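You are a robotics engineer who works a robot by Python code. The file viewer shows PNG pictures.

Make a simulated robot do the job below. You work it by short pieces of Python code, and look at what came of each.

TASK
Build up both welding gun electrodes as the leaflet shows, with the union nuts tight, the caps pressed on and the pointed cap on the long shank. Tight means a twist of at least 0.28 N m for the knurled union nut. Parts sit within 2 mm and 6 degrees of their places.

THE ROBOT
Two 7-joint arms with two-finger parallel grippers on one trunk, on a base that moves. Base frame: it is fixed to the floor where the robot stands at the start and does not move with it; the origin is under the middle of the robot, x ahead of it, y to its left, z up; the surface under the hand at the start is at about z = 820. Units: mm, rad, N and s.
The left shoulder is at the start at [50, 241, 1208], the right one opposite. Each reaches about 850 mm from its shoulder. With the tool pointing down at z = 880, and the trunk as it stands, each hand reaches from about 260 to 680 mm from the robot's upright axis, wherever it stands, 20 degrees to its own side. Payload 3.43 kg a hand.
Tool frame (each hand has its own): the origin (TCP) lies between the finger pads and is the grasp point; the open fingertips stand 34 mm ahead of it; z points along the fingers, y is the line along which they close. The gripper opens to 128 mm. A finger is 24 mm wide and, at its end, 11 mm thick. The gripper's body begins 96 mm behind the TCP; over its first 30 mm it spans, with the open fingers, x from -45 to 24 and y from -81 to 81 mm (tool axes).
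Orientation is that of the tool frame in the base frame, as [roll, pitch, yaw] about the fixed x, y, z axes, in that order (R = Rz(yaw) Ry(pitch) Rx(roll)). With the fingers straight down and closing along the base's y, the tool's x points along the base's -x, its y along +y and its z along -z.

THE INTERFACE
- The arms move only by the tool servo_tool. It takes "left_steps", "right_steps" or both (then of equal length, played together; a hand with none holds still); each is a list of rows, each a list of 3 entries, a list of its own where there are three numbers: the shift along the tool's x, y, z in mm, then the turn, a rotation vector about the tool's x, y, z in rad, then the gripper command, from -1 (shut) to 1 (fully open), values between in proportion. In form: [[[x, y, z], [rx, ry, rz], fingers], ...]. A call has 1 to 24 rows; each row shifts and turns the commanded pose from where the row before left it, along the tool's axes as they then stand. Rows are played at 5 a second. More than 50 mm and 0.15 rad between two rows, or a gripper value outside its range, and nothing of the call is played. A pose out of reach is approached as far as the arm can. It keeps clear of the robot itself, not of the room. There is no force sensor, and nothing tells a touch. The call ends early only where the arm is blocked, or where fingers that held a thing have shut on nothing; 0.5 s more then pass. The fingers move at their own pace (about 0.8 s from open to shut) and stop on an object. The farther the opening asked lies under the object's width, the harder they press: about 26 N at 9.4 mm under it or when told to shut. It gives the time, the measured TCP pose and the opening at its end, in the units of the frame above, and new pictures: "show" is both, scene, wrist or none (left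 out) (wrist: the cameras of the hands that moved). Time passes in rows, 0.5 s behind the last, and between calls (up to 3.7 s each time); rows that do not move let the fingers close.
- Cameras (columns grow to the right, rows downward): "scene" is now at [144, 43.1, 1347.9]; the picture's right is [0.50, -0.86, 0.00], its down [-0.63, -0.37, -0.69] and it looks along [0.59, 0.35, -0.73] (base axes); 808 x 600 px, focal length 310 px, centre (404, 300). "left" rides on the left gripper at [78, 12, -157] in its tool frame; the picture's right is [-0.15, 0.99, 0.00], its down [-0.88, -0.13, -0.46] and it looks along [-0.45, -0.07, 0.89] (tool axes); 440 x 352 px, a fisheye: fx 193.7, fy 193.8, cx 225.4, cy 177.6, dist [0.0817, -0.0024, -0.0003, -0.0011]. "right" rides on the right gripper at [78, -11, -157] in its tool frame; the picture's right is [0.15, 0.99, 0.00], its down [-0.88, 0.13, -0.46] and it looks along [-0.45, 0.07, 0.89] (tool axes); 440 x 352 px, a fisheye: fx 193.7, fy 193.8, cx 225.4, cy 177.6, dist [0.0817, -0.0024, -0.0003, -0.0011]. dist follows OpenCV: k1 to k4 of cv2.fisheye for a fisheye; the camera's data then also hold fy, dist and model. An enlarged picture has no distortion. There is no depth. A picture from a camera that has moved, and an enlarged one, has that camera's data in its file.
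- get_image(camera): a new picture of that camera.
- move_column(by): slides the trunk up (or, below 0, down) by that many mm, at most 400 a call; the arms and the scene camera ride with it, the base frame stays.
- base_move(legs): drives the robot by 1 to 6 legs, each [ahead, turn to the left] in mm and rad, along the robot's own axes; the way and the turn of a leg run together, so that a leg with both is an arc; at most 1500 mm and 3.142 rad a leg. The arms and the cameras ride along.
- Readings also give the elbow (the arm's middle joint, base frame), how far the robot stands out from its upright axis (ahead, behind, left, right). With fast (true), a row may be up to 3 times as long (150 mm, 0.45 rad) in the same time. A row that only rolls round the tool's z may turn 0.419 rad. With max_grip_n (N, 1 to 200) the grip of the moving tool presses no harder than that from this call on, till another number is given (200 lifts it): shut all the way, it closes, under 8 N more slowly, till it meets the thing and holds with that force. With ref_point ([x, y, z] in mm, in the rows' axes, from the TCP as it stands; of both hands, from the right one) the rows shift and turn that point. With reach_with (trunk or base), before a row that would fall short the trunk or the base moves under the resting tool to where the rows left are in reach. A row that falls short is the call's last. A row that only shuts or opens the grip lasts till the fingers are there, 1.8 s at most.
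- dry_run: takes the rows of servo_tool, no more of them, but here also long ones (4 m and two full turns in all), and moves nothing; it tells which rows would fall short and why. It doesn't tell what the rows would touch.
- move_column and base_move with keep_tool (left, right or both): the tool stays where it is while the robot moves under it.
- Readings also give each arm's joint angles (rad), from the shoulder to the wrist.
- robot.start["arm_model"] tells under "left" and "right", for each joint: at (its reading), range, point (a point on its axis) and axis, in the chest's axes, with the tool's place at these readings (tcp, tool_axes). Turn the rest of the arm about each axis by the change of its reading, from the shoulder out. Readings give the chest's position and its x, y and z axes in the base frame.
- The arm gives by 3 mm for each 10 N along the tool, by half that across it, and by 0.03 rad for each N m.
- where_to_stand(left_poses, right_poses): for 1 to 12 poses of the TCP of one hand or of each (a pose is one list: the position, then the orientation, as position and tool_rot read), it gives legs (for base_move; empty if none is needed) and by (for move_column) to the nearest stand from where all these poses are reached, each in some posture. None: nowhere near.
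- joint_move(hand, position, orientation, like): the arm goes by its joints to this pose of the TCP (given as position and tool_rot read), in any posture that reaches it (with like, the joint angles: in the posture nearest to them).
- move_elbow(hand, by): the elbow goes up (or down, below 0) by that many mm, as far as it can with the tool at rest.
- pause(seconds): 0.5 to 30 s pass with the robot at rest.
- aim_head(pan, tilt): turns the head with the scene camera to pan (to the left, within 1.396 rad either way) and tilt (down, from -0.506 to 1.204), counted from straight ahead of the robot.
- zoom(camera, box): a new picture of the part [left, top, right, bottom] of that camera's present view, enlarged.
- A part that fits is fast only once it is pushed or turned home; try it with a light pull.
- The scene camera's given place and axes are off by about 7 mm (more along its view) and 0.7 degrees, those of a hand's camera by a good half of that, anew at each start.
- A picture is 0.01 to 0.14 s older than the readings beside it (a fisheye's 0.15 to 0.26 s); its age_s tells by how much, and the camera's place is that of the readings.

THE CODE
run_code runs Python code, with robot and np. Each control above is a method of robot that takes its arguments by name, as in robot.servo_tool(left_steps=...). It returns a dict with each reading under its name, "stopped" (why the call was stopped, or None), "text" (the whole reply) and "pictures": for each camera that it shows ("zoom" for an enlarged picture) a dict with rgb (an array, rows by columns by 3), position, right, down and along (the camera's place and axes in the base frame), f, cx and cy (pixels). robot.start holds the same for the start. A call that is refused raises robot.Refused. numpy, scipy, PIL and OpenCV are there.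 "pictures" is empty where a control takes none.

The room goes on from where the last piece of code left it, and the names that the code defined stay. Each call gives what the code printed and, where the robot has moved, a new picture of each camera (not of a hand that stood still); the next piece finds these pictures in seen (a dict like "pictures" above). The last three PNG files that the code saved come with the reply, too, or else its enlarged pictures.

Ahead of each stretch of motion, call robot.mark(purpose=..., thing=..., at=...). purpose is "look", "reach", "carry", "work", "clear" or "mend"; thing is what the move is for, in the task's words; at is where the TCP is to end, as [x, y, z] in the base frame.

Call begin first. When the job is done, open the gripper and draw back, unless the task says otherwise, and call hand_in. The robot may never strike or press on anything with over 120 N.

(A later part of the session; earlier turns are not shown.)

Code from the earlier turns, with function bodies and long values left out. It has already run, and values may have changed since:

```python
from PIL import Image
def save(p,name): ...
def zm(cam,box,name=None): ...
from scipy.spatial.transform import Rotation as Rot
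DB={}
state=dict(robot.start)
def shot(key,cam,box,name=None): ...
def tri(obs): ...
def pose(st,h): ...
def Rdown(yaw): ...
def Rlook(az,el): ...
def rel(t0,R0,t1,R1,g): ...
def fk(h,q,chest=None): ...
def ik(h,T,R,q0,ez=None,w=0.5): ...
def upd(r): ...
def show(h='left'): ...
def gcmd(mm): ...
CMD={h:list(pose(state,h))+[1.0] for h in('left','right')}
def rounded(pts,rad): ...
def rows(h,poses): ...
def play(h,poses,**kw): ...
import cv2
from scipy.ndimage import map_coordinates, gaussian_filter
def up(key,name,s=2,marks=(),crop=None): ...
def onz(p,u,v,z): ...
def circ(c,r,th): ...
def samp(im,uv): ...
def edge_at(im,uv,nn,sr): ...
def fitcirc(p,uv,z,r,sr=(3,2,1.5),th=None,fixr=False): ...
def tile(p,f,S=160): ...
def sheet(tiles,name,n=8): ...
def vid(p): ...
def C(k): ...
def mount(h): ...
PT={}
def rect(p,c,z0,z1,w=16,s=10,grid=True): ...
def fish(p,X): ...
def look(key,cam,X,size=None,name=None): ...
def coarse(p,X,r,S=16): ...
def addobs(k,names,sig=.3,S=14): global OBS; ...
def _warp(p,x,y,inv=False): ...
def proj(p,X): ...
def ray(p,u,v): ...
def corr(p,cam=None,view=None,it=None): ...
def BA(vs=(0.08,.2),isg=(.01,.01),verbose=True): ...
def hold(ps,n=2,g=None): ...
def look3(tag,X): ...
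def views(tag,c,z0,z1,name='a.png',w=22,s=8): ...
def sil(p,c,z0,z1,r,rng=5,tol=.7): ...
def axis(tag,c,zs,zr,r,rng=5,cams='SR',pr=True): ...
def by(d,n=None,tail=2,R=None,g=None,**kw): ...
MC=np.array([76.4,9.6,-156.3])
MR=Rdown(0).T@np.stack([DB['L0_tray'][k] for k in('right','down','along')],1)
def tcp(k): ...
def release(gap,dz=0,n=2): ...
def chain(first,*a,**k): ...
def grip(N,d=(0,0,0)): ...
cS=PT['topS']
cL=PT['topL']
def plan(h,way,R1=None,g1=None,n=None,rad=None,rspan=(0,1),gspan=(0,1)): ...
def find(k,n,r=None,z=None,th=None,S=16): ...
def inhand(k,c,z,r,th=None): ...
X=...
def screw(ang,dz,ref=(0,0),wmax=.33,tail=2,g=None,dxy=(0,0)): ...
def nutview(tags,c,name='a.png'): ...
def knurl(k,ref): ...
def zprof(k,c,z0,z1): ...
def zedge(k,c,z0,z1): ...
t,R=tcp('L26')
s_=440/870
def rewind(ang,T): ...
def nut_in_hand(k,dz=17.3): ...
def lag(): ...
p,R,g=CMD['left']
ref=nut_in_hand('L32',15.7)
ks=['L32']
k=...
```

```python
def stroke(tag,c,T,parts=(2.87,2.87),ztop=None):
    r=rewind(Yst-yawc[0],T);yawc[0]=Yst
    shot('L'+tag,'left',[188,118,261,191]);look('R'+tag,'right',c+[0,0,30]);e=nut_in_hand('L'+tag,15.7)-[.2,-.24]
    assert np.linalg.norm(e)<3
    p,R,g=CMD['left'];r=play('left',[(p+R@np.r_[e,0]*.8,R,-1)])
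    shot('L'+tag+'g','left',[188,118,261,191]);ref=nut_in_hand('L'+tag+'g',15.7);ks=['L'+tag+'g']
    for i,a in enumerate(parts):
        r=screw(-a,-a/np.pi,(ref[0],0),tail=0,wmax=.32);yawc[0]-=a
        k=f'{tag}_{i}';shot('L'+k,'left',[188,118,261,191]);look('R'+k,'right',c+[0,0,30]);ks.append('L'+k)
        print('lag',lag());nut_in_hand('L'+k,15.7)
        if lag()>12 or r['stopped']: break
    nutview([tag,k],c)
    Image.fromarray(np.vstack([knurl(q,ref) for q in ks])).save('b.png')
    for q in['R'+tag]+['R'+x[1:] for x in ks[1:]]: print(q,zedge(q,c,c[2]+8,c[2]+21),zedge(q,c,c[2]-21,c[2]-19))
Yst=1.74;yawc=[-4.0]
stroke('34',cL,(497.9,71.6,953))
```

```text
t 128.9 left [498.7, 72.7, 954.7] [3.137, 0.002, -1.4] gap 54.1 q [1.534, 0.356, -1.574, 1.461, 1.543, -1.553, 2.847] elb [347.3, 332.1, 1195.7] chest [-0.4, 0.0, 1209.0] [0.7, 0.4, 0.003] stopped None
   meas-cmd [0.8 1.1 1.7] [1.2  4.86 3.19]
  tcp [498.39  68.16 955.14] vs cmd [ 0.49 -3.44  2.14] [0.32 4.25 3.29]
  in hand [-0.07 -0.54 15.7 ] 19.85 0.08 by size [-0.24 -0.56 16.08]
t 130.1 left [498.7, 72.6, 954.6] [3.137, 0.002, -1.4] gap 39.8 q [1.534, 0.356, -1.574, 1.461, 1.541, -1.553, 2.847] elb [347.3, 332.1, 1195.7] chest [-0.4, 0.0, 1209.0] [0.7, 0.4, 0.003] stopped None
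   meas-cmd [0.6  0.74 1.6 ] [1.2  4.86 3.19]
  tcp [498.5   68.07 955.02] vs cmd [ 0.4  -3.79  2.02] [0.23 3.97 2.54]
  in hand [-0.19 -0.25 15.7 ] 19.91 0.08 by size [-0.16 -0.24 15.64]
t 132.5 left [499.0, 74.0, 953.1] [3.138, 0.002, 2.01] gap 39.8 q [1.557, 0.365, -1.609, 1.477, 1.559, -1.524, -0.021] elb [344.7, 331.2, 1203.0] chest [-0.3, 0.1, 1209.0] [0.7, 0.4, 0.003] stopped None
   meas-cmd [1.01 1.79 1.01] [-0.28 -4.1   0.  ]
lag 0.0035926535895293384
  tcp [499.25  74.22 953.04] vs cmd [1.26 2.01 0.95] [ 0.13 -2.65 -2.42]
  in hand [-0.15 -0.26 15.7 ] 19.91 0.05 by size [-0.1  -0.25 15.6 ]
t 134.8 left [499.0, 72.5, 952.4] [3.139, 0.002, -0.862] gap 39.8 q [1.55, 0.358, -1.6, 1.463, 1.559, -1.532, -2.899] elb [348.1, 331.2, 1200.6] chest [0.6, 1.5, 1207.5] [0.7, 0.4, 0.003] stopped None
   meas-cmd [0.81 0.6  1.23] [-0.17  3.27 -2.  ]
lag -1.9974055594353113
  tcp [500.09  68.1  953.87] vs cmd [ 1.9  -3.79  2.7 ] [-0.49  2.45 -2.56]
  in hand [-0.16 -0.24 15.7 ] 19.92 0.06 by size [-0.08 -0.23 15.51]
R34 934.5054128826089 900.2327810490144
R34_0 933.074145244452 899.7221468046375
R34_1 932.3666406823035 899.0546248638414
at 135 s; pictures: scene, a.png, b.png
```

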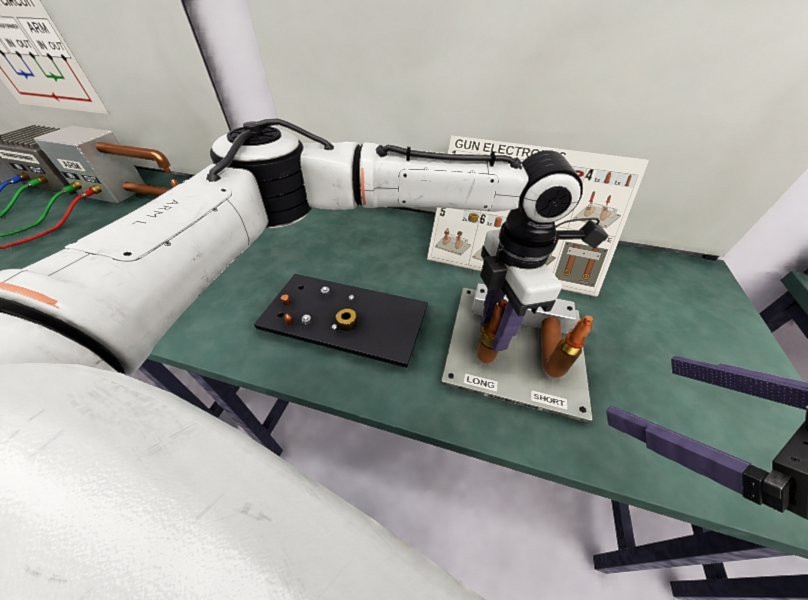

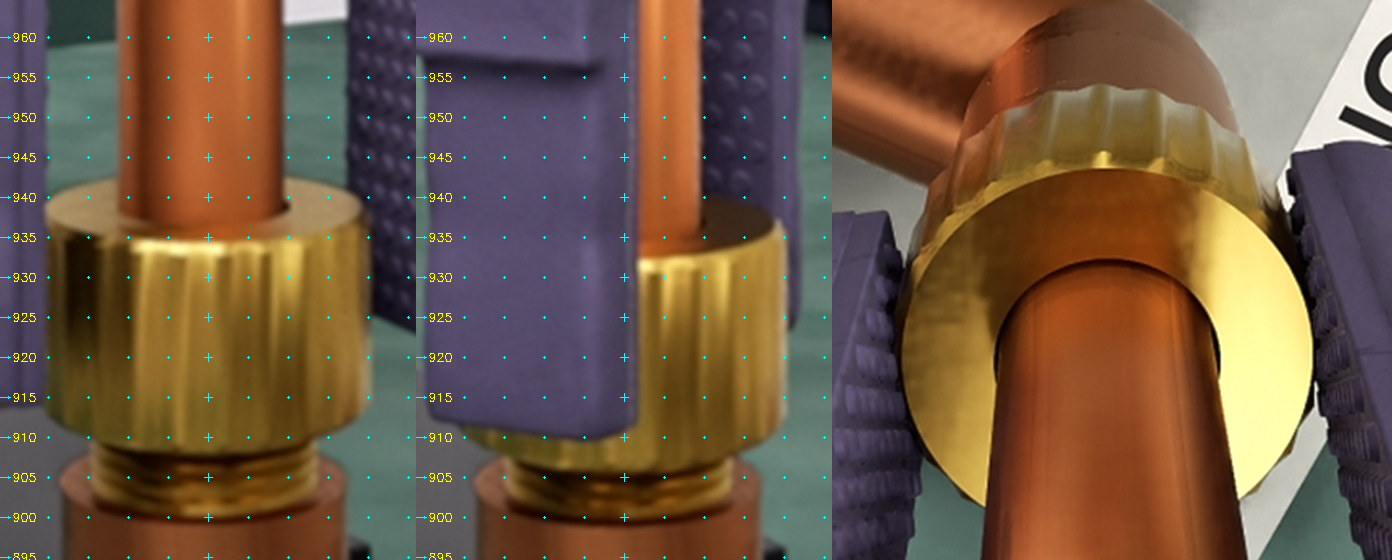

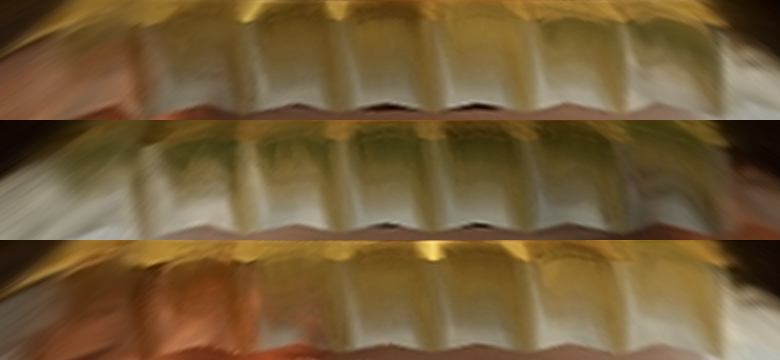

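```python
stroke('35',cL,(498.1,71.85,951.2),parts=(2.2,1.77,1.77))
```

```text
t 139.1 left [498.9, 72.7, 952.6] [3.136, 0.001, -1.399] gap 53.9 q [1.525, 0.358, -1.567, 1.459, 1.534, -1.555, 2.845] elb [347.6, 330.9, 1195.5] chest [0.3, 1.4, 1207.7] [0.7, 0.4, 0.003] stopped None
   meas-cmd [0.8  0.85 1.4 ] [0.04 5.68 4.19]
  tcp [498.88  68.46 952.79] vs cmd [ 0.78 -3.39  1.59] [-1.6   3.34  5.25]
  in hand [ 0.27 -0.03 15.7 ] 19.9 0.07 by size [ 0.28 -0.03 15.67]
t 140.3 left [498.5, 72.5, 952.5] [3.14, 0.004, -1.399] gap 40.0 q [1.527, 0.358, -1.569, 1.464, 1.531, -1.557, 2.85] elb [347.6, 330.9, 1195.5] chest [0.4, 1.4, 1207.7] [0.7, 0.4, 0.003] stopped None
   meas-cmd [0.56 0.73 1.3 ] [3.67 2.25 4.19]
  tcp [498.01  68.11 952.38] vs cmd [ 0.06 -3.66  1.18] [-0.07  0.32  4.67]
  in hand [ 0.1  -0.26 15.7 ] 19.88 0.09 by size [ 0.04 -0.26 15.84]
t 142.3 left [498.2, 73.0, 953.1] [3.141, 0.003, 2.677] gap 40.0 q [1.539, 0.363, -1.592, 1.473, 1.543, -1.536, 0.648] elb [344.9, 333.2, 1198.1] chest [-0.0, 0.1, 1208.1] [0.7, 0.4, 0.003] stopped None
   meas-cmd [0.15 1.37 2.6 ] [-0.81 -2.95 -3.  ]
lag -2.9991086818046364
  tcp [498.62  72.95 952.36] vs cmd [0.57 1.32 1.86] [ 1.63 -3.48 -1.42]
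  in hand [ 0.16 -0.25 15.7 ] 19.89 0.04 by size [ 0.12 -0.26 15.79]
t 144.0 left [498.3, 73.2, 951.8] [3.141, 0.001, 0.914] gap 40.0 q [1.55, 0.363, -1.6, 1.47, 1.555, -1.529, -1.121] elb [348.4, 333.3, 1201.2] chest [0.2, -0.5, 1206.8] [0.7, 0.4, 0.003] stopped None
   meas-cmd [0.4  1.61 1.86] [-1.15  0.14  4.  ]
lag 4.00029587638225
  tcp [501.56  71.67 951.44] vs cmd [3.66 0.07 1.5 ] [-2.3  -1.23  2.54]
  in hand [ 0.13 -0.25 15.7 ] 19.9 0.03 by size [ 0.15 -0.25 15.66]
t 145.7 left [498.9, 72.0, 951.2] [3.14, 0.001, -0.864] gap 40.0 q [1.541, 0.36, -1.595, 1.464, 1.548, -1.532, -2.899] elb [347.2, 332.0, 1198.7] chest [-0.2, 0.0, 1208.9] [0.7, 0.4, 0.003] stopped None
   meas-cmd [1.   0.25 1.83] [-0.28  1.86 -4.  ]
lag -3.999202494355948
  tcp [499.11  67.21 950.79] vs cmd [ 1.21 -4.53  1.41] [-3.77  0.72 -3.11]
  in hand [ 0.15 -0.23 15.7 ] 19.9 0.05 by size [ 0.14 -0.23 15.71]
R35 932.4283772922633 900.0964861421131
R35_0 933.2137536556772 899.5392542745859
R35_1 931.2220383534088 899.1662621132226
R35_2 930.4890852157289 899.1077109678637
at 146 s; pictures: scene, a.png, b.png
```

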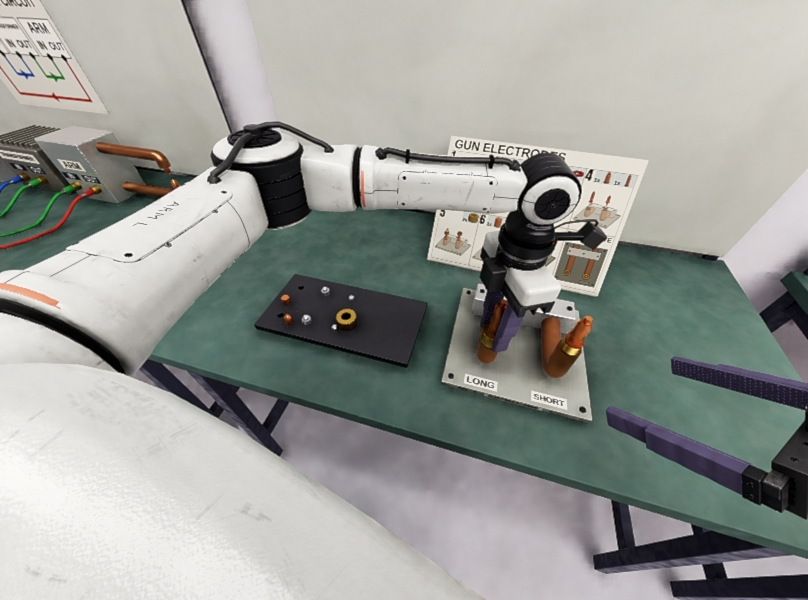

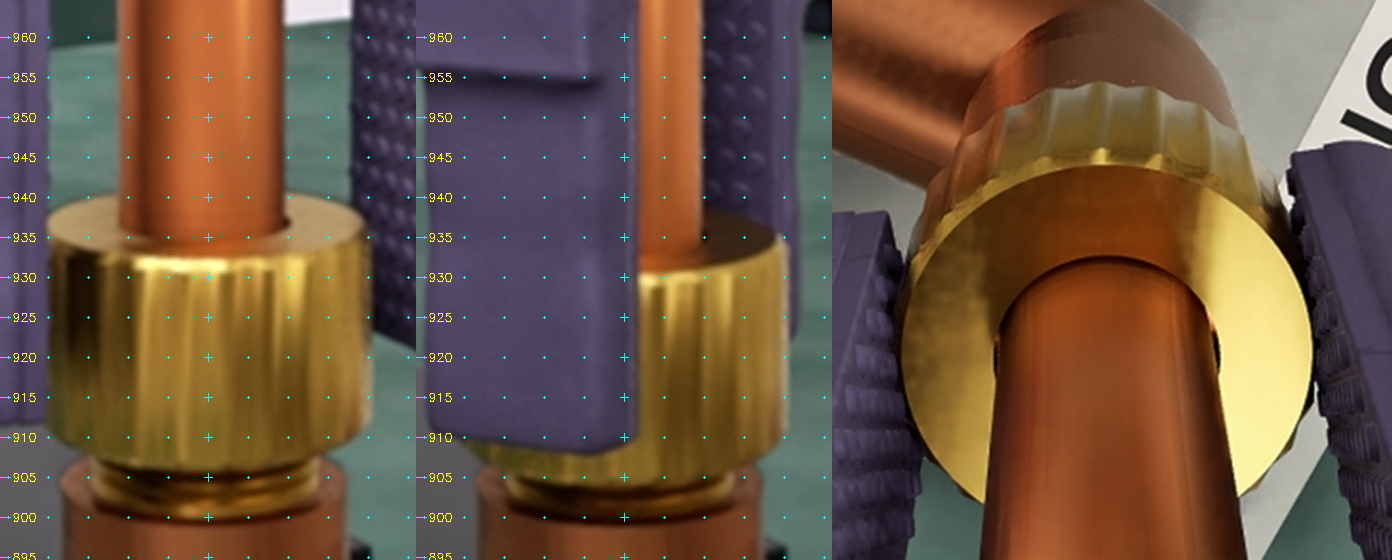

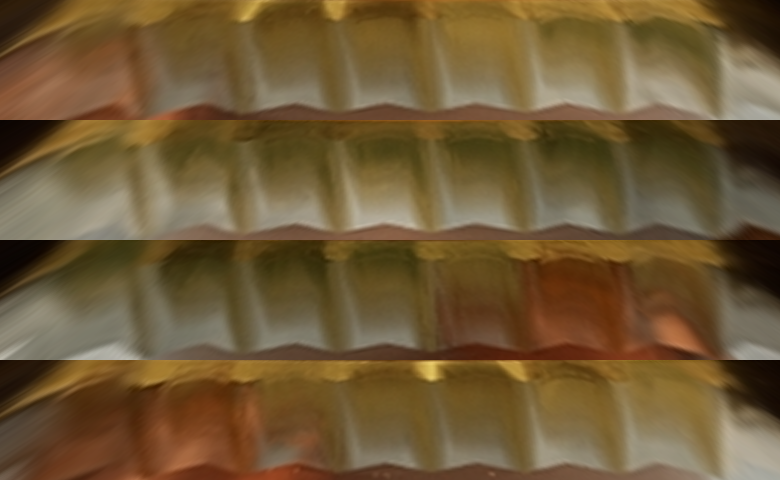

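```python
Yst=0.6
stroke('36',cL,(498.0,71.8,949.2),parts=(1.2,1.2,1.1,1.1))
```

```text
t 149.2 left [498.4, 71.8, 950.8] [3.139, 0.003, -2.541] gap 53.8 q [1.532, 0.358, -1.587, 1.466, 1.538, -1.541, 1.709] elb [346.8, 331.7, 1195.6] chest [-0.5, -0.1, 1209.1] [0.7, 0.4, 0.003] stopped None
   meas-cmd [0.4 0.  1.6] [ 3.83 -1.01  2.19]
  tcp [496.8   71.54 949.9 ] vs cmd [-1.2  -0.26  0.7 ] [1.44 3.47 2.72]
  in hand [ 0.14 -0.06 15.7 ] 19.98 0.05 by size [ 0.42 -0.03 15.07]
t 150.2 left [499.0, 71.6, 950.6] [3.139, -0.001, -2.541] gap 40.9 q [1.532, 0.358, -1.587, 1.464, 1.538, -1.541, 1.709] elb [346.8, 331.7, 1195.6] chest [-0.7, 0.1, 1209.1] [0.7, 0.4, 0.003] stopped None
   meas-cmd [ 1.04 -0.34  1.4 ] [1.58 2.29 2.18]
  tcp [496.44  71.78 949.9 ] vs cmd [-1.52 -0.17  0.7 ] [2.05 3.93 1.97]
  in hand [-0.   -0.27 15.7 ] 19.94 0.06 by size [ 0.15 -0.26 15.36]
t 151.6 left [498.9, 72.1, 950.3] [3.139, 0.001, 2.54] gap 40.9 q [1.538, 0.36, -1.595, 1.47, 1.541, -1.534, 0.508] elb [346.8, 330.7, 1197.1] chest [-0.7, 0.2, 1208.9] [0.7, 0.4, 0.003] stopped None
   meas-cmd [0.94 0.16 1.48] [ 1.57 -2.29  0.  ]
lag 0.0012963267953076702
  tcp [498.88  72.89 950.92] vs cmd [0.92 0.95 2.1 ] [ 3.52 -0.21 -0.18]
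  in hand [-0.   -0.27 15.7 ] 19.95 0.04 by size [ 0.19 -0.25 15.28]
t 152.9 left [498.9, 73.6, 949.8] [3.139, -0.001, 1.354] gap 40.9 q [1.534, 0.361, -1.59, 1.471, 1.536, -1.536, -0.677] elb [345.9, 333.4, 1196.4] chest [-0.5, 0.2, 1208.4] [0.7, 0.4, 0.003] stopped None
   meas-cmd [0.94 1.66 1.36] [ 0.4  -2.75 14.  ]
lag 13.998694664320126
  tcp [501.65  73.29 951.02] vs cmd [3.69 1.35 2.58] [ 3.46 -4.84 13.96]
  in hand [ 0.03 -0.27 15.7 ] 19.95 0.06 by size [ 0.21 -0.24 15.28]
R36 930.5481442086884 899.169574842853
R36_0 930.4333288397421 899.5069929040573
R36_1 929.6721298199327 899.0878521214905
at 153 s; pictures: scene, left, a.png, b.png
```

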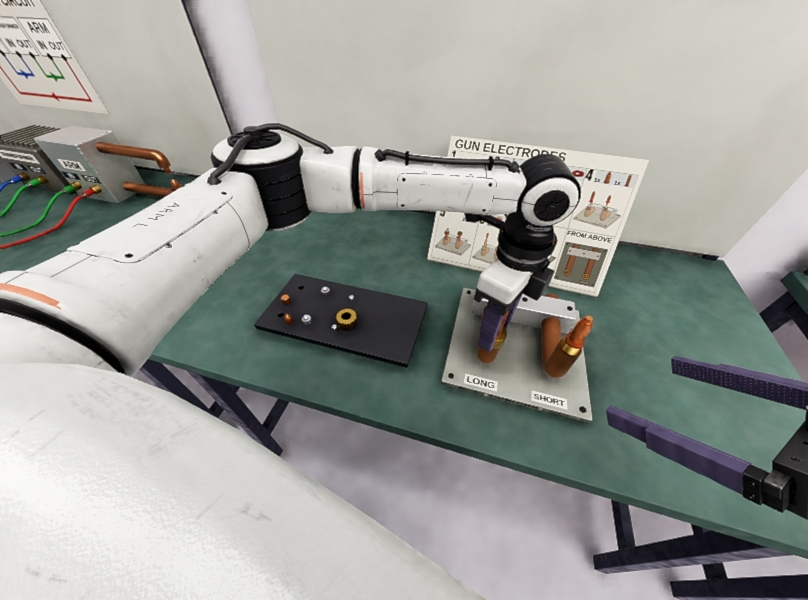

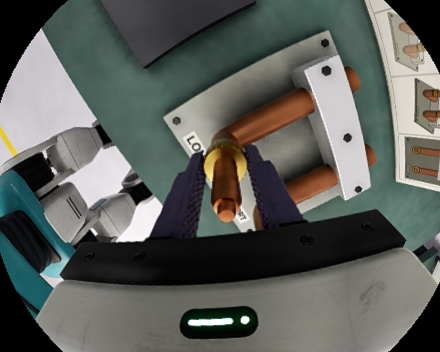

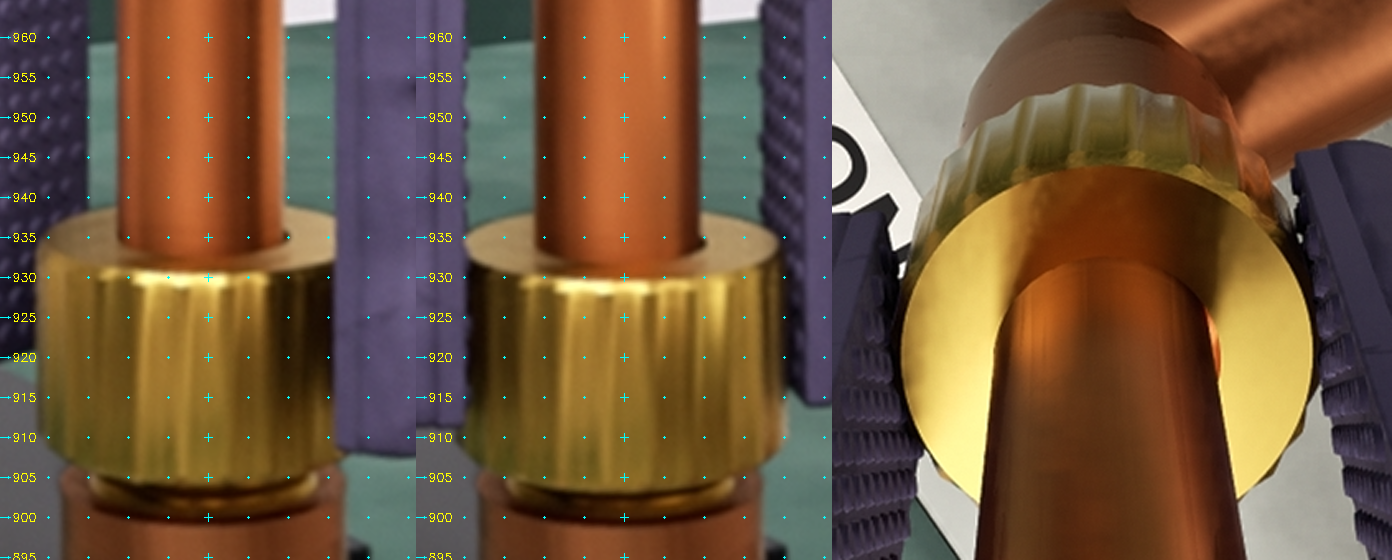

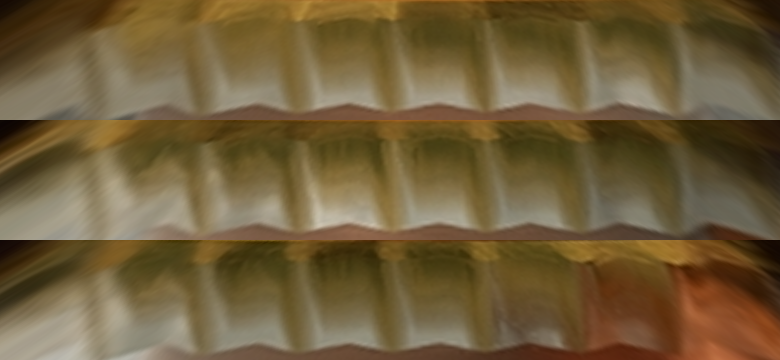

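```python
r=screw(-.12,0,wmax=.06,tail=1);yawc[0]-=.12
shot('L37','left',[188,118,261,191]);look('R37','right',cL+[0,0,30]);print('lag',lag());nut_in_hand('L37',15.7)
Image.fromarray(np.vstack([knurl(q,(0,-.27)) for q in('L36g','L36_1','L37')])).save('b.png')
```

```text
t 153.8 left [500.0, 72.6, 949.4] [3.142, 0.0, 1.235] gap 41.2 q [1.546, 0.358, -1.607, 1.466, 1.553, -1.524, -0.798] elb [346.1, 330.3, 1200.5] chest [-0.6, -0.1, 1208.8] [0.7, 0.4, 0.003] stopped None
   meas-cmd [2.04 0.66 0.96] [ 0.14  0.38 15.  ]
lag 14.99999979258526
  tcp [501.91  70.95 950.24] vs cmd [ 3.95 -0.99  1.8 ] [ 0.34 -1.24 15.8 ]
  in hand [ 1.54 -0.35 15.7 ] 19.96 0.05 by size [ 1.76 -0.33 15.18]
at 154 s; pictures: scene, left, b.png
```

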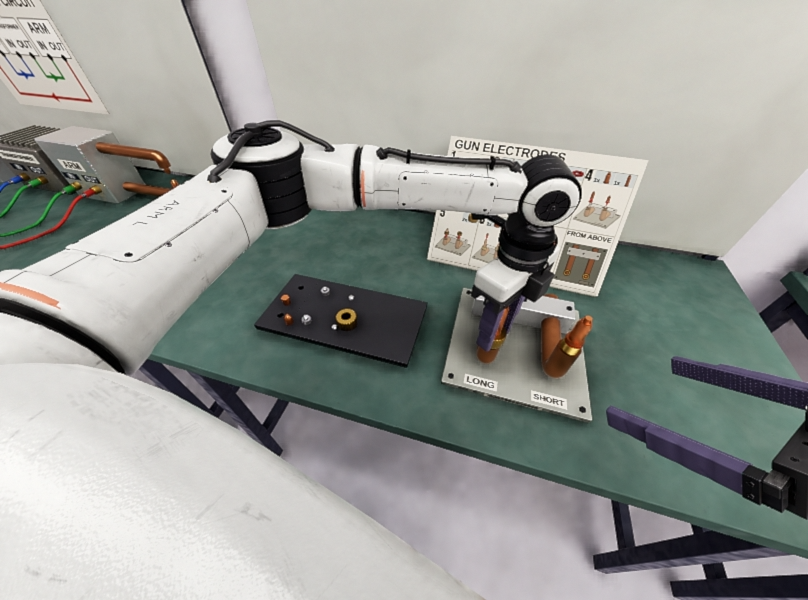

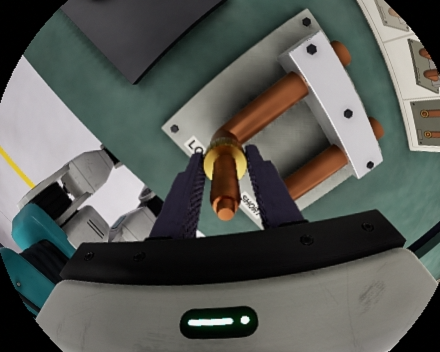

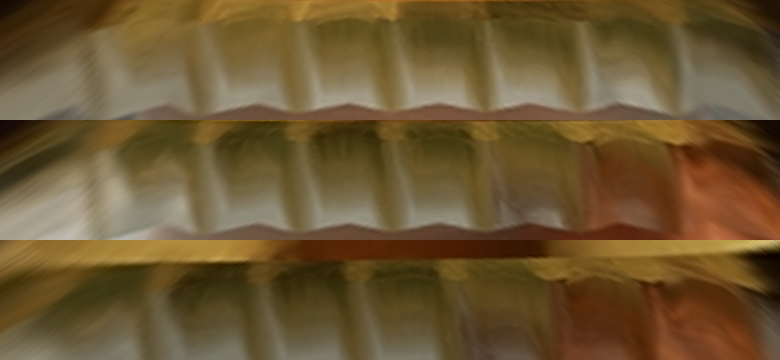

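```python
robot.mark(purpose="clear",thing="first union nut",at=[498,72,948.5])
p,R,g=CMD['left'];r=play('left',[(p,R,gcmd(58))])
shot('S38','scene',[290,260,425,360]);Xn=find('S38','nut1');assert np.linalg.norm(Xn-PT['nut1'])<2
robot.mark(purpose="reach",thing="second union nut",at=[446.4,357,877])
def yawed(ps,y0,y1,span=(0,1)):
    P=np.array([CMD['left'][0]]+[p[0] for p in ps]);L=np.cumsum(np.linalg.norm(np.diff(P,axis=0),axis=1));L/=L[-1]
    return [(p,Rdown(y0+(y1-y0)*np.clip((s-span[0])/(span[1]-span[0]),0,1)),g) for (p,R,g),s in zip(ps,L)]
x,y,_=CMD['left'][0]
ps=hold(yawed(plan('left',[(x,y,1098),(446.4,357,1000),(446.4,357,908)],rad=[38,55],n=22),yawc[0],1.8,(.05,.97)))
print(max(np.linalg.norm(q[1]) for q in rows('left',ps)),yawc)
r=play('left',ps);yawc[0]=1.8
shot('L38','left',[188,112,261,185]);t,R=tcp('L38');X=find('L38',np.array([t[0],t[1],861]),10.9,S=25);print(R.T@(X-t),X-t)
look('S38','scene',cL+[0,0,45]);look('R38','right',cL+[0,0,40]);views('38',cL,895,1015,s=6,w=26)
```

```text
t 154.6 left [500.0, 72.5, 949.5] [-3.141, 0.001, 1.227] gap 58.1 q [1.546, 0.358, -1.607, 1.466, 1.552, -1.524, -0.805] elb [346.1, 330.3, 1200.5] chest [-0.5, -0.1, 1208.8] [0.7, 0.4, 0.003] stopped None
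   meas-cmd [2.04 0.56 1.06] [-0.74  0.9   7.  ]
   nut1 [446.62 357.65 861.07] 10.78 0.06
0.23606287033973888 [-1.92]
Traceback (most recent call last):
  File "code62", line 11, in <module>
    r=play('left',ps);yawc[0]=1.8
  File "code9", line 39, in play
    r=upd(robot.servo_tool(**{h+'_steps':rows(h,poses)},**kw))
          ~~~~~~~~~~~~~~~~^^^^^^^^^^^^^^^^^^^^^^^^^^^^^^^^^^^
Refused: row 4 steps farther than a row can; nothing moved
at 155 s; pictures: scene, left, 357_zoom.png
```

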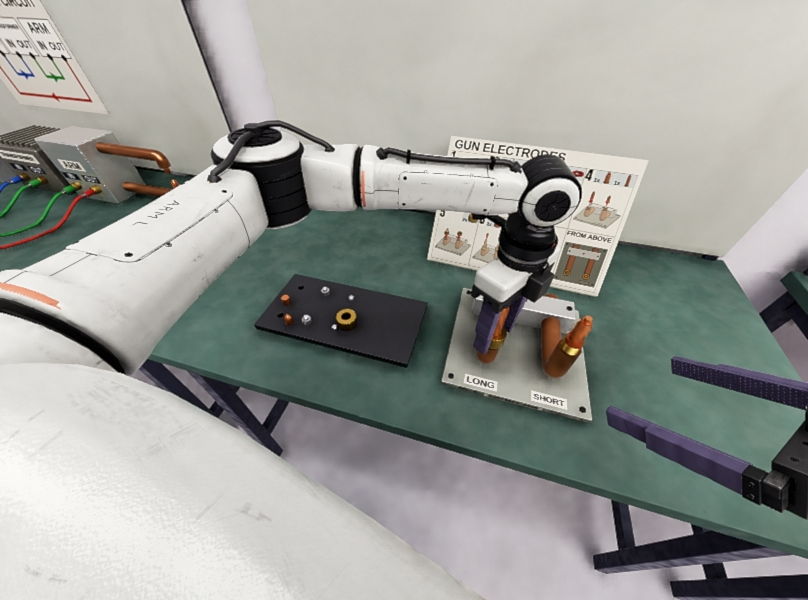

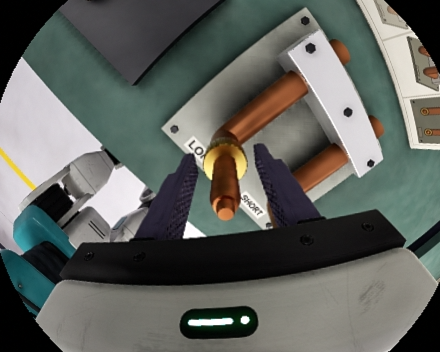

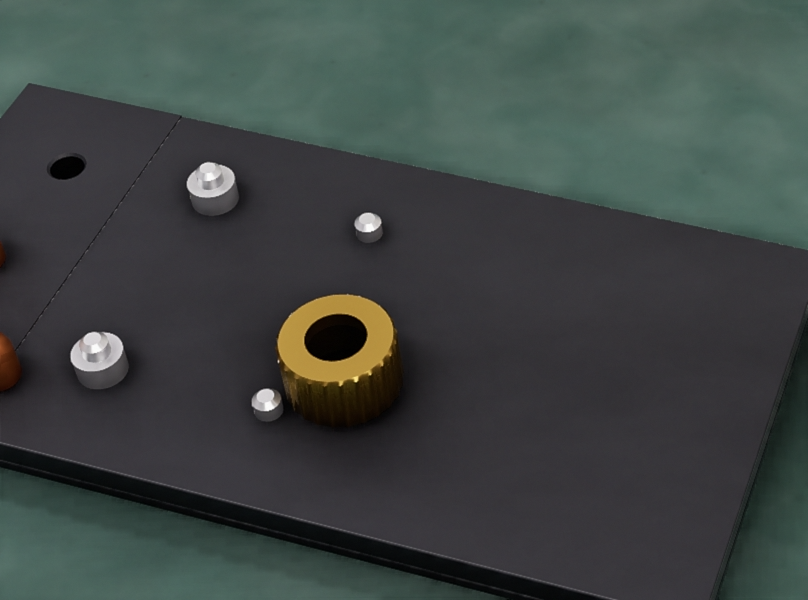

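```python
robot.mark(purpose="work",thing="first union nut",at=[498,71.9,948.5])
shot('L39o','left',[188,118,261,191]);e=nut_in_hand('L39o',15.3);look('S39o','scene',cL+[0,0,20],60)
p,R,g=CMD['left'];y=yawc[0]
r=play('left',[(p,Rdown(y-.12),gcmd(50)),(p,Rdown(y-.24),gcmd(46)),(p,Rdown(y-.24),-1)]);yawc[0]-=.24
shot('L39','left',[188,118,261,191]);ref=nut_in_hand('L39',15.3);ks=['L39']
for i in range(2):
    r=screw(-.09,0,(ref[0],0),wmax=.05,tail=0);yawc[0]-=.09
    k=f'L39_{i}';shot(k,'left',[188,118,261,191]);nut_in_hand(k,15.3);ks.append(k)
Image.fromarray(np.vstack([knurl(q,ref) for q in ks])).save('b.png')
```

```text
tcp [502.17  70.12 949.05] vs cmd [ 4.21 -1.83  0.61] [ 3.48 -0.17  7.69]
  in hand [ 1.82 -0.36 15.31] 19.91 0.04 by size [ 1.87 -0.35 15.2 ]
t 156.2 left [499.8, 72.8, 949.5] [-3.14, 0.002, 0.981] gap 40.5 q [1.541, 0.358, -1.6, 1.466, 1.548, -1.531, -1.051] elb [346.3, 330.3, 1199.3] chest [-0.5, -0.1, 1208.8] [0.7, 0.4, 0.003] stopped None
   meas-cmd [1.84 0.86 1.06] [-0.78  2.44 -0.59]
  tcp [501.37  69.53 950.13] vs cmd [ 3.41 -2.42  1.69] [ 2.37 -0.4  -0.96]
  in hand [ 1.69 -0.28 15.3 ] 19.9 0.04 by size [ 1.69 -0.28 15.31]
t 157.1 left [499.9, 73.1, 949.5] [-3.141, -0.001, 0.91] gap 40.3 q [1.539, 0.36, -1.599, 1.468, 1.545, -1.531, -1.122] elb [348.7, 329.9, 1197.7] chest [-0.5, -0.1, 1208.8] [0.7, 0.4, 0.003] stopped None
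   meas-cmd [2.06 1.07 1.06] [ 1.15 -0.16 18.41]
  tcp [502.13  70.4  949.53] vs cmd [ 4.29 -1.63  1.09] [ 2.14 -0.71 18.38]
  in hand [ 1.39 -0.23 15.3 ] 19.9 0.04 by size [ 1.4  -0.23 15.28]
t 158.0 left [497.8, 72.9, 949.2] [-3.141, -0.001, 0.826] gap 40.4 q [1.538, 0.36, -1.595, 1.468, 1.543, -1.532, -1.208] elb [345.7, 331.4, 1200.0] chest [-0.5, -0.1, 1208.8] [0.7, 0.4, 0.003] stopped None
   meas-cmd [0.08 0.77 0.76] [ 1.13 -0.26 24.41]
  tcp [502.18  70.4  951.05] vs cmd [ 4.45 -1.74  2.61] [ 2.39 -0.2  24.34]
  in hand [ 1.04 -0.23 15.3 ] 19.91 0.03 by size [ 1.07 -0.23 15.24]
at 158 s; pictures: scene, left, b.png
```

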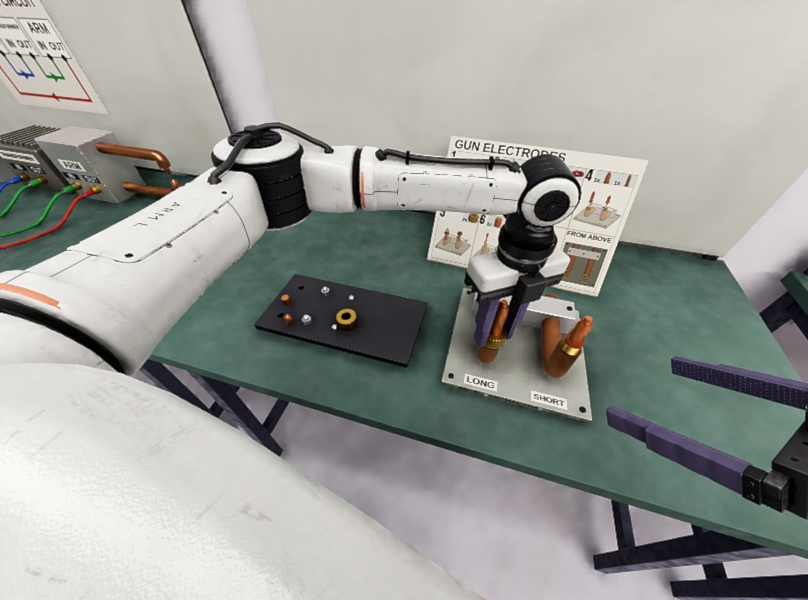

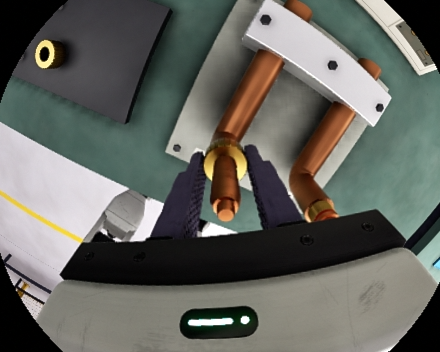

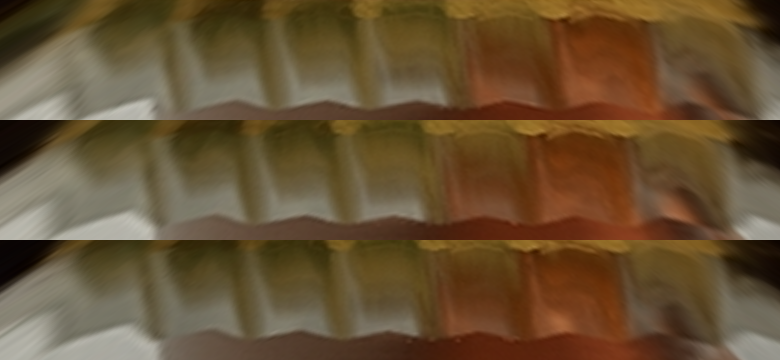

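```python
robot.mark(purpose="clear",thing="first union nut",at=[498,72,948.5])
p,R,g=CMD['left'];r=play('left',[(p,R,gcmd(58))])
robot.mark(purpose="reach",thing="second union nut",at=[446,357,877])
x,y,_=CMD['left'][0]
ps=hold(yawed(plan('left',[(x,y,1098),(446,357,1000),(446,357,908)],rad=[38,55],n=22),yawc[0],0,(.02,.98)))
print(max(np.linalg.norm(q[1]) for q in rows('left',ps)),yawc)
r=play('left',ps);yawc[0]=0
shot('L40','left',[188,112,261,185]);t,R=tcp('L40');X=find('L40',np.array([t[0],t[1],861]),10.9,S=25);print(R.T@(X-t),X-t)
look('S40','scene',cL+[0,0,45]);look('R40','right',cL+[0,0,40]);views('40',cL,895,1015,s=6,w=26)
```

```text
t 158.8 left [497.7, 72.9, 949.2] [3.141, -0.003, 0.807] gap 58.3 q [1.538, 0.36, -1.597, 1.468, 1.543, -1.532, -1.225] elb [345.7, 331.4, 1200.0] chest [-0.5, -0.1, 1208.8] [0.7, 0.4, 0.003] stopped None
   meas-cmd [-0.02  0.77  0.76] [ 1.75 -2.51  5.41]
0.14230401800123008 [-2.34]
t 163.7 left [447.1, 357.9, 909.0] [3.14, 0.0, -3.139] gap 58.3 q [1.503, 1.145, -1.684, 1.766, 1.508, -1.403, 0.63] elb [196.4, 514.2, 1196.2] chest [-0.4, -0.1, 1209.0] [0.7, 0.4, 0.003] stopped None
   meas-cmd [1.1 0.9 1. ] [1.59 0.   2.59]
  tcp [447.63 356.82 909.28] vs cmd [ 1.63 -0.18  1.28] [-0.76 -1.23  1.79]
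   [447.63 356.82 861.  ] [447.47 356.85 861.  ] 10.9 0.03
[ 0.21  0.07 48.29] [ -0.15   0.03 -48.28]
at 164 s; pictures: scene, left, a.png
```

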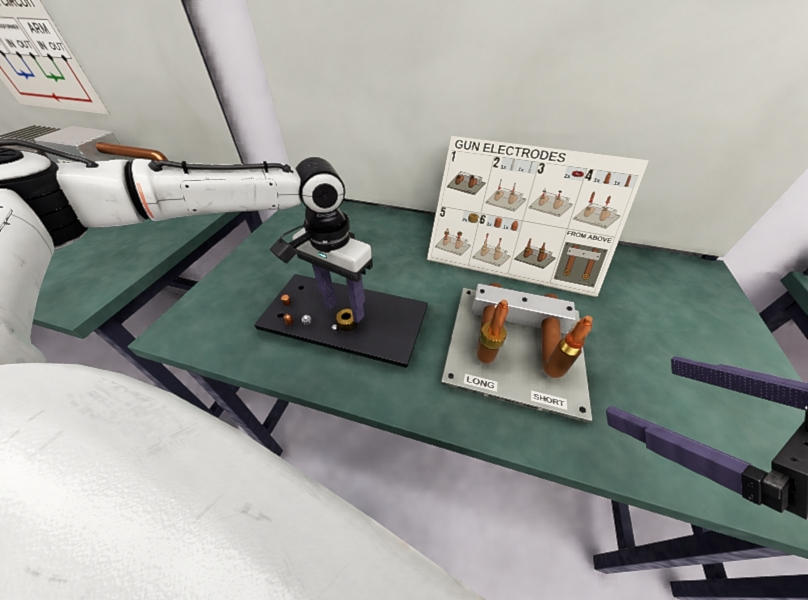

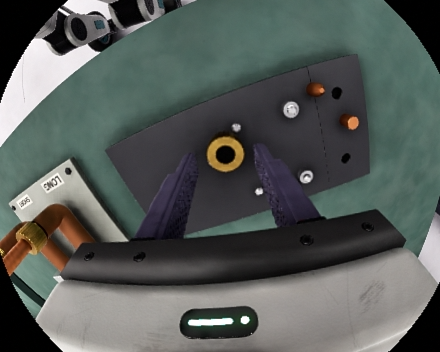

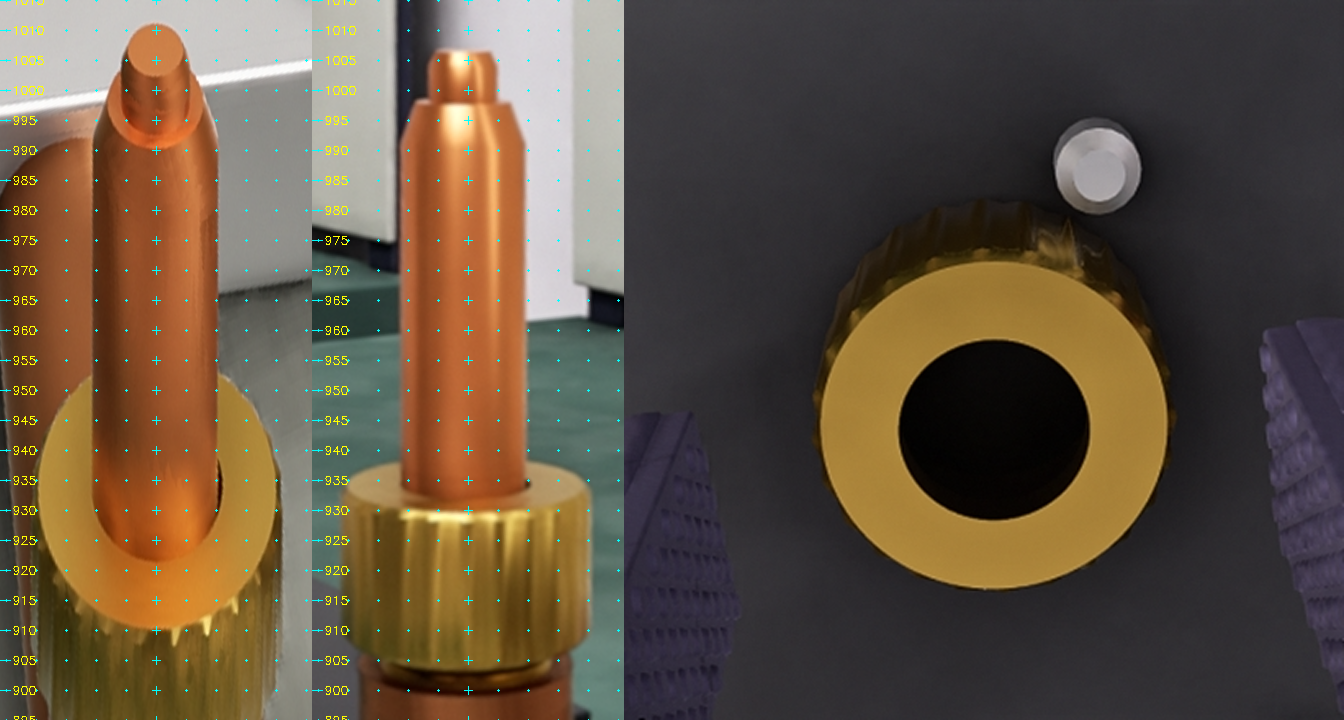

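```python
r=by([-.3,.2,-31],5,tail=1,g=gcmd(50))
shot('L41','left',[188,118,261,191]);e=nut_in_hand('L41',17.3);assert np.linalg.norm(e)<2
p,R,g=CMD['left'];r=play('left',[(p,R,-1)])
assert 37<state['left_finger_gap']<44
robot.mark(purpose="carry",thing="second union nut",at=[524.6,-44.6,986])
x,y,_=CMD['left'][0]
ps=hold(yawed(plan('left',[(x,y,1065),(524.6,-44.6,1092),(524.6,-44.6,1056)],rad=[100,35],n=22),0,1.82,(.08,.92)))
d=robot.dry_run(left_steps=rows('left',ps))['text'];print(d);assert 'every row' in d
r=play('left',ps);yawc[0]=1.82
look3('42',cS+[0,0,45]);views('42',cS,925,1050,s=6,w=28);nut_in_hand('L42',17.3)
aS=axis('42',cS,(936,944),(938,946),14.2,2);axis('42',cS,(968,980),(965,985),10.4,2);axis('42',cS,(1018,1034),(1016,1021),20.7,3)
```

```text
t 165.2 left [445.4, 357.0, 877.2] [3.14, -0.002, -3.141] gap 51.3 q [1.438, 1.127, -1.702, 1.74, 1.471, -1.335, 0.628] elb [196.3, 511.8, 1186.0] chest [-0.5, -0.1, 1209.0] [0.7, 0.4, 0.003] stopped None
   meas-cmd [-0.3 -0.2  0.2] [1.59 2.   0.59]
  tcp [445.09 356.3  878.25] vs cmd [-0.61 -0.9   1.25] [-0.6   3.3  -0.06]
  in hand [-0.24 -0.14 17.3 ] 19.83 0.04 by size [-0.5  -0.17 17.87]
t 166.0 left [445.3, 357.1, 877.1] [3.14, -0.002, -3.141] gap 41.3 q [1.438, 1.127, -1.702, 1.74, 1.471, -1.335, 0.628] elb [196.3, 511.8, 1186.0] chest [-0.5, -0.1, 1209.0] [0.7, 0.4, 0.003] stopped None
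   meas-cmd [-0.4 -0.1  0.1] [1.59 2.   0.59]
every row is in reach
t 170.9 left [525.5, -44.0, 1056.4] [-3.139, -0.005, -1.317] gap 41.3 q [1.772, -0.061, -1.621, 0.962, 1.77, -1.63, 2.848] elb [351.9, 201.5, 1268.0] chest [-0.4, -0.1, 1209.4] [0.7, 0.4, 0.003] stopped None
   meas-cmd [0.9 0.6 0.4] [-4.2  -3.76  4.6 ]
  tcp [ 524.66  -46.83 1057.62] vs cmd [ 0.06 -2.23  1.62] [-2.73 -5.45  3.21]
  in hand [-0.76 -0.27 17.3 ] 19.92 0.09 by size [-0.7  -0.26 17.17]
  off [ 0.03 -0.51] r [14.24 14.  ] xy [524.4  -44.01]
  off [-0.31 -0.36] r [10.37 10.28] xy [524.74 -43.74]
  off [-1.27 -1.99] r [20.87 20.66] xy [523.59 -42.48]
at 171 s; pictures: scene, left, a.png
```

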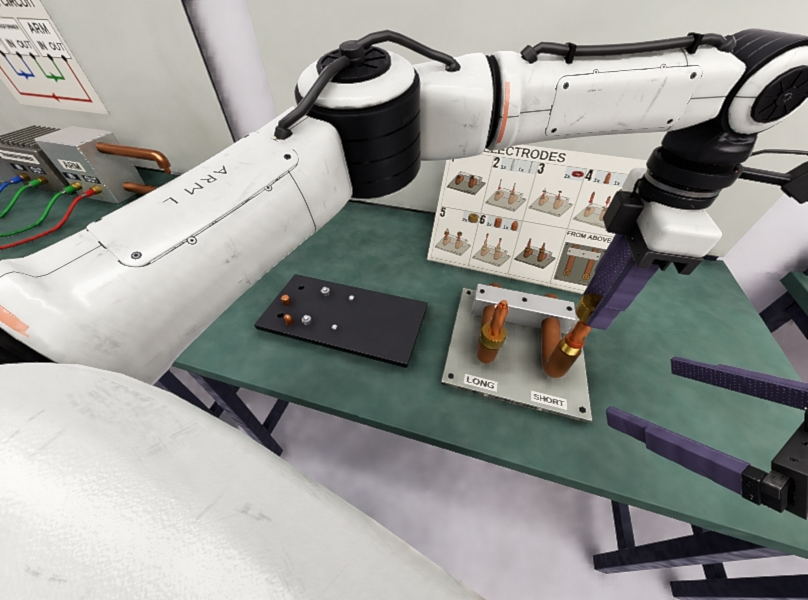

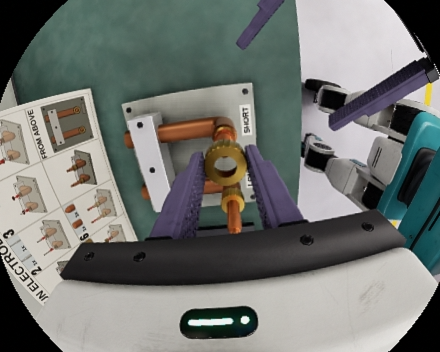

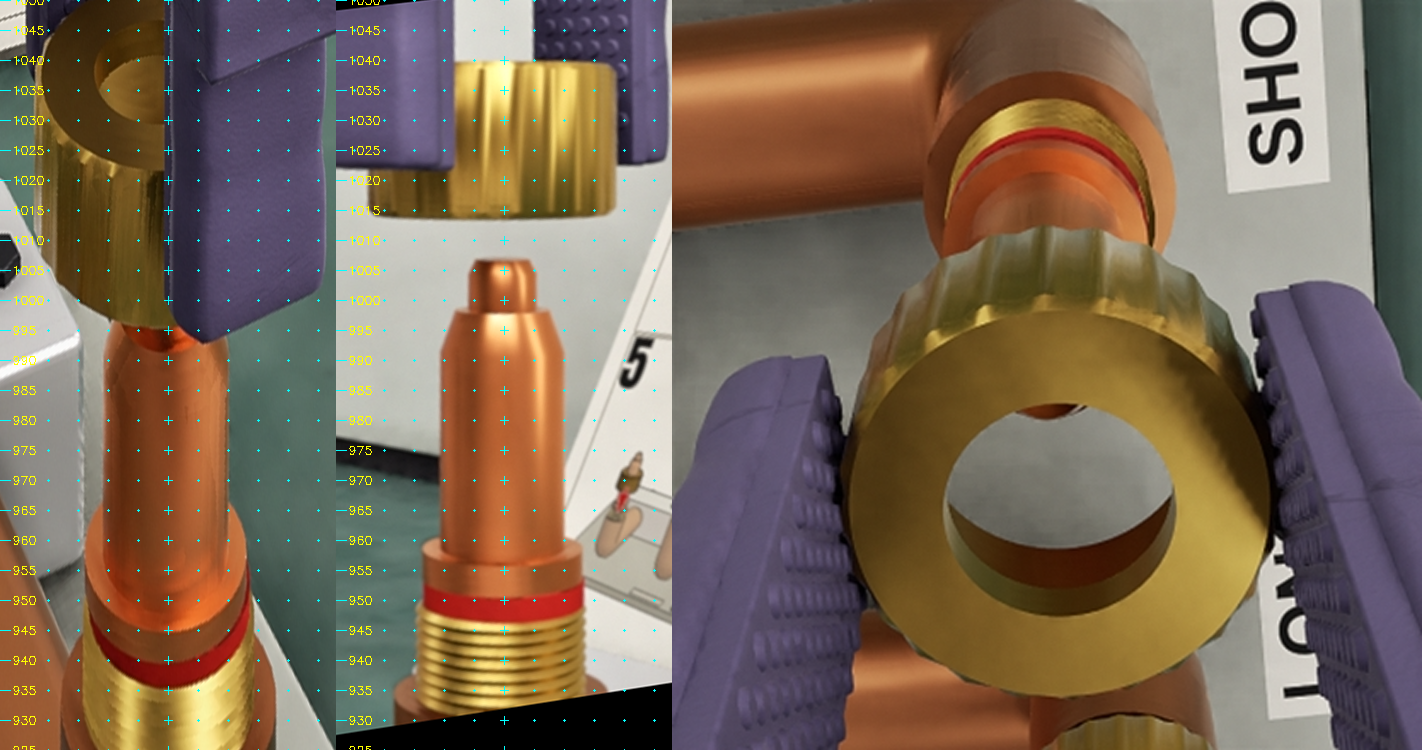

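```python
r=by([.35,-1.9,-39],7)
look3('43',cS+[0,0,30]);views('43',cS,925,1025,s=7,w=28);nut_in_hand('L43',17.3)
aS=axis('43',cS,(936,944),(938,946),14.2,2);t1=axis('43',cS,(979,995),(977,980),20.7,2)
```

```text
t 172.9 left [525.9, -46.6, 1017.8] [-3.139, -0.005, -1.317] gap 41.3 q [1.703, -0.058, -1.644, 0.988, 1.724, -1.573, 2.864] elb [357.3, 203.1, 1248.6] chest [-0.4, -0.1, 1209.4] [0.7, 0.4, 0.003] stopped None
   meas-cmd [ 0.95 -0.1   0.8 ] [-4.2  -3.76  4.6 ]
  tcp [ 523.03  -49.05 1017.44] vs cmd [-1.92 -2.55  0.44] [-2.73 -3.58  3.82]
  in hand [-0.78 -0.27 17.3 ] 19.92 0.08 by size [-0.7  -0.26 17.12]
  off [-0.08 -0.66] r [14.17 14.01] xy [524.31 -43.87]
  off [ 0.88 -0.97] r [20.96 20.78] xy [523.47 -44.66]
at 173 s; pictures: scene, left, a.png
```

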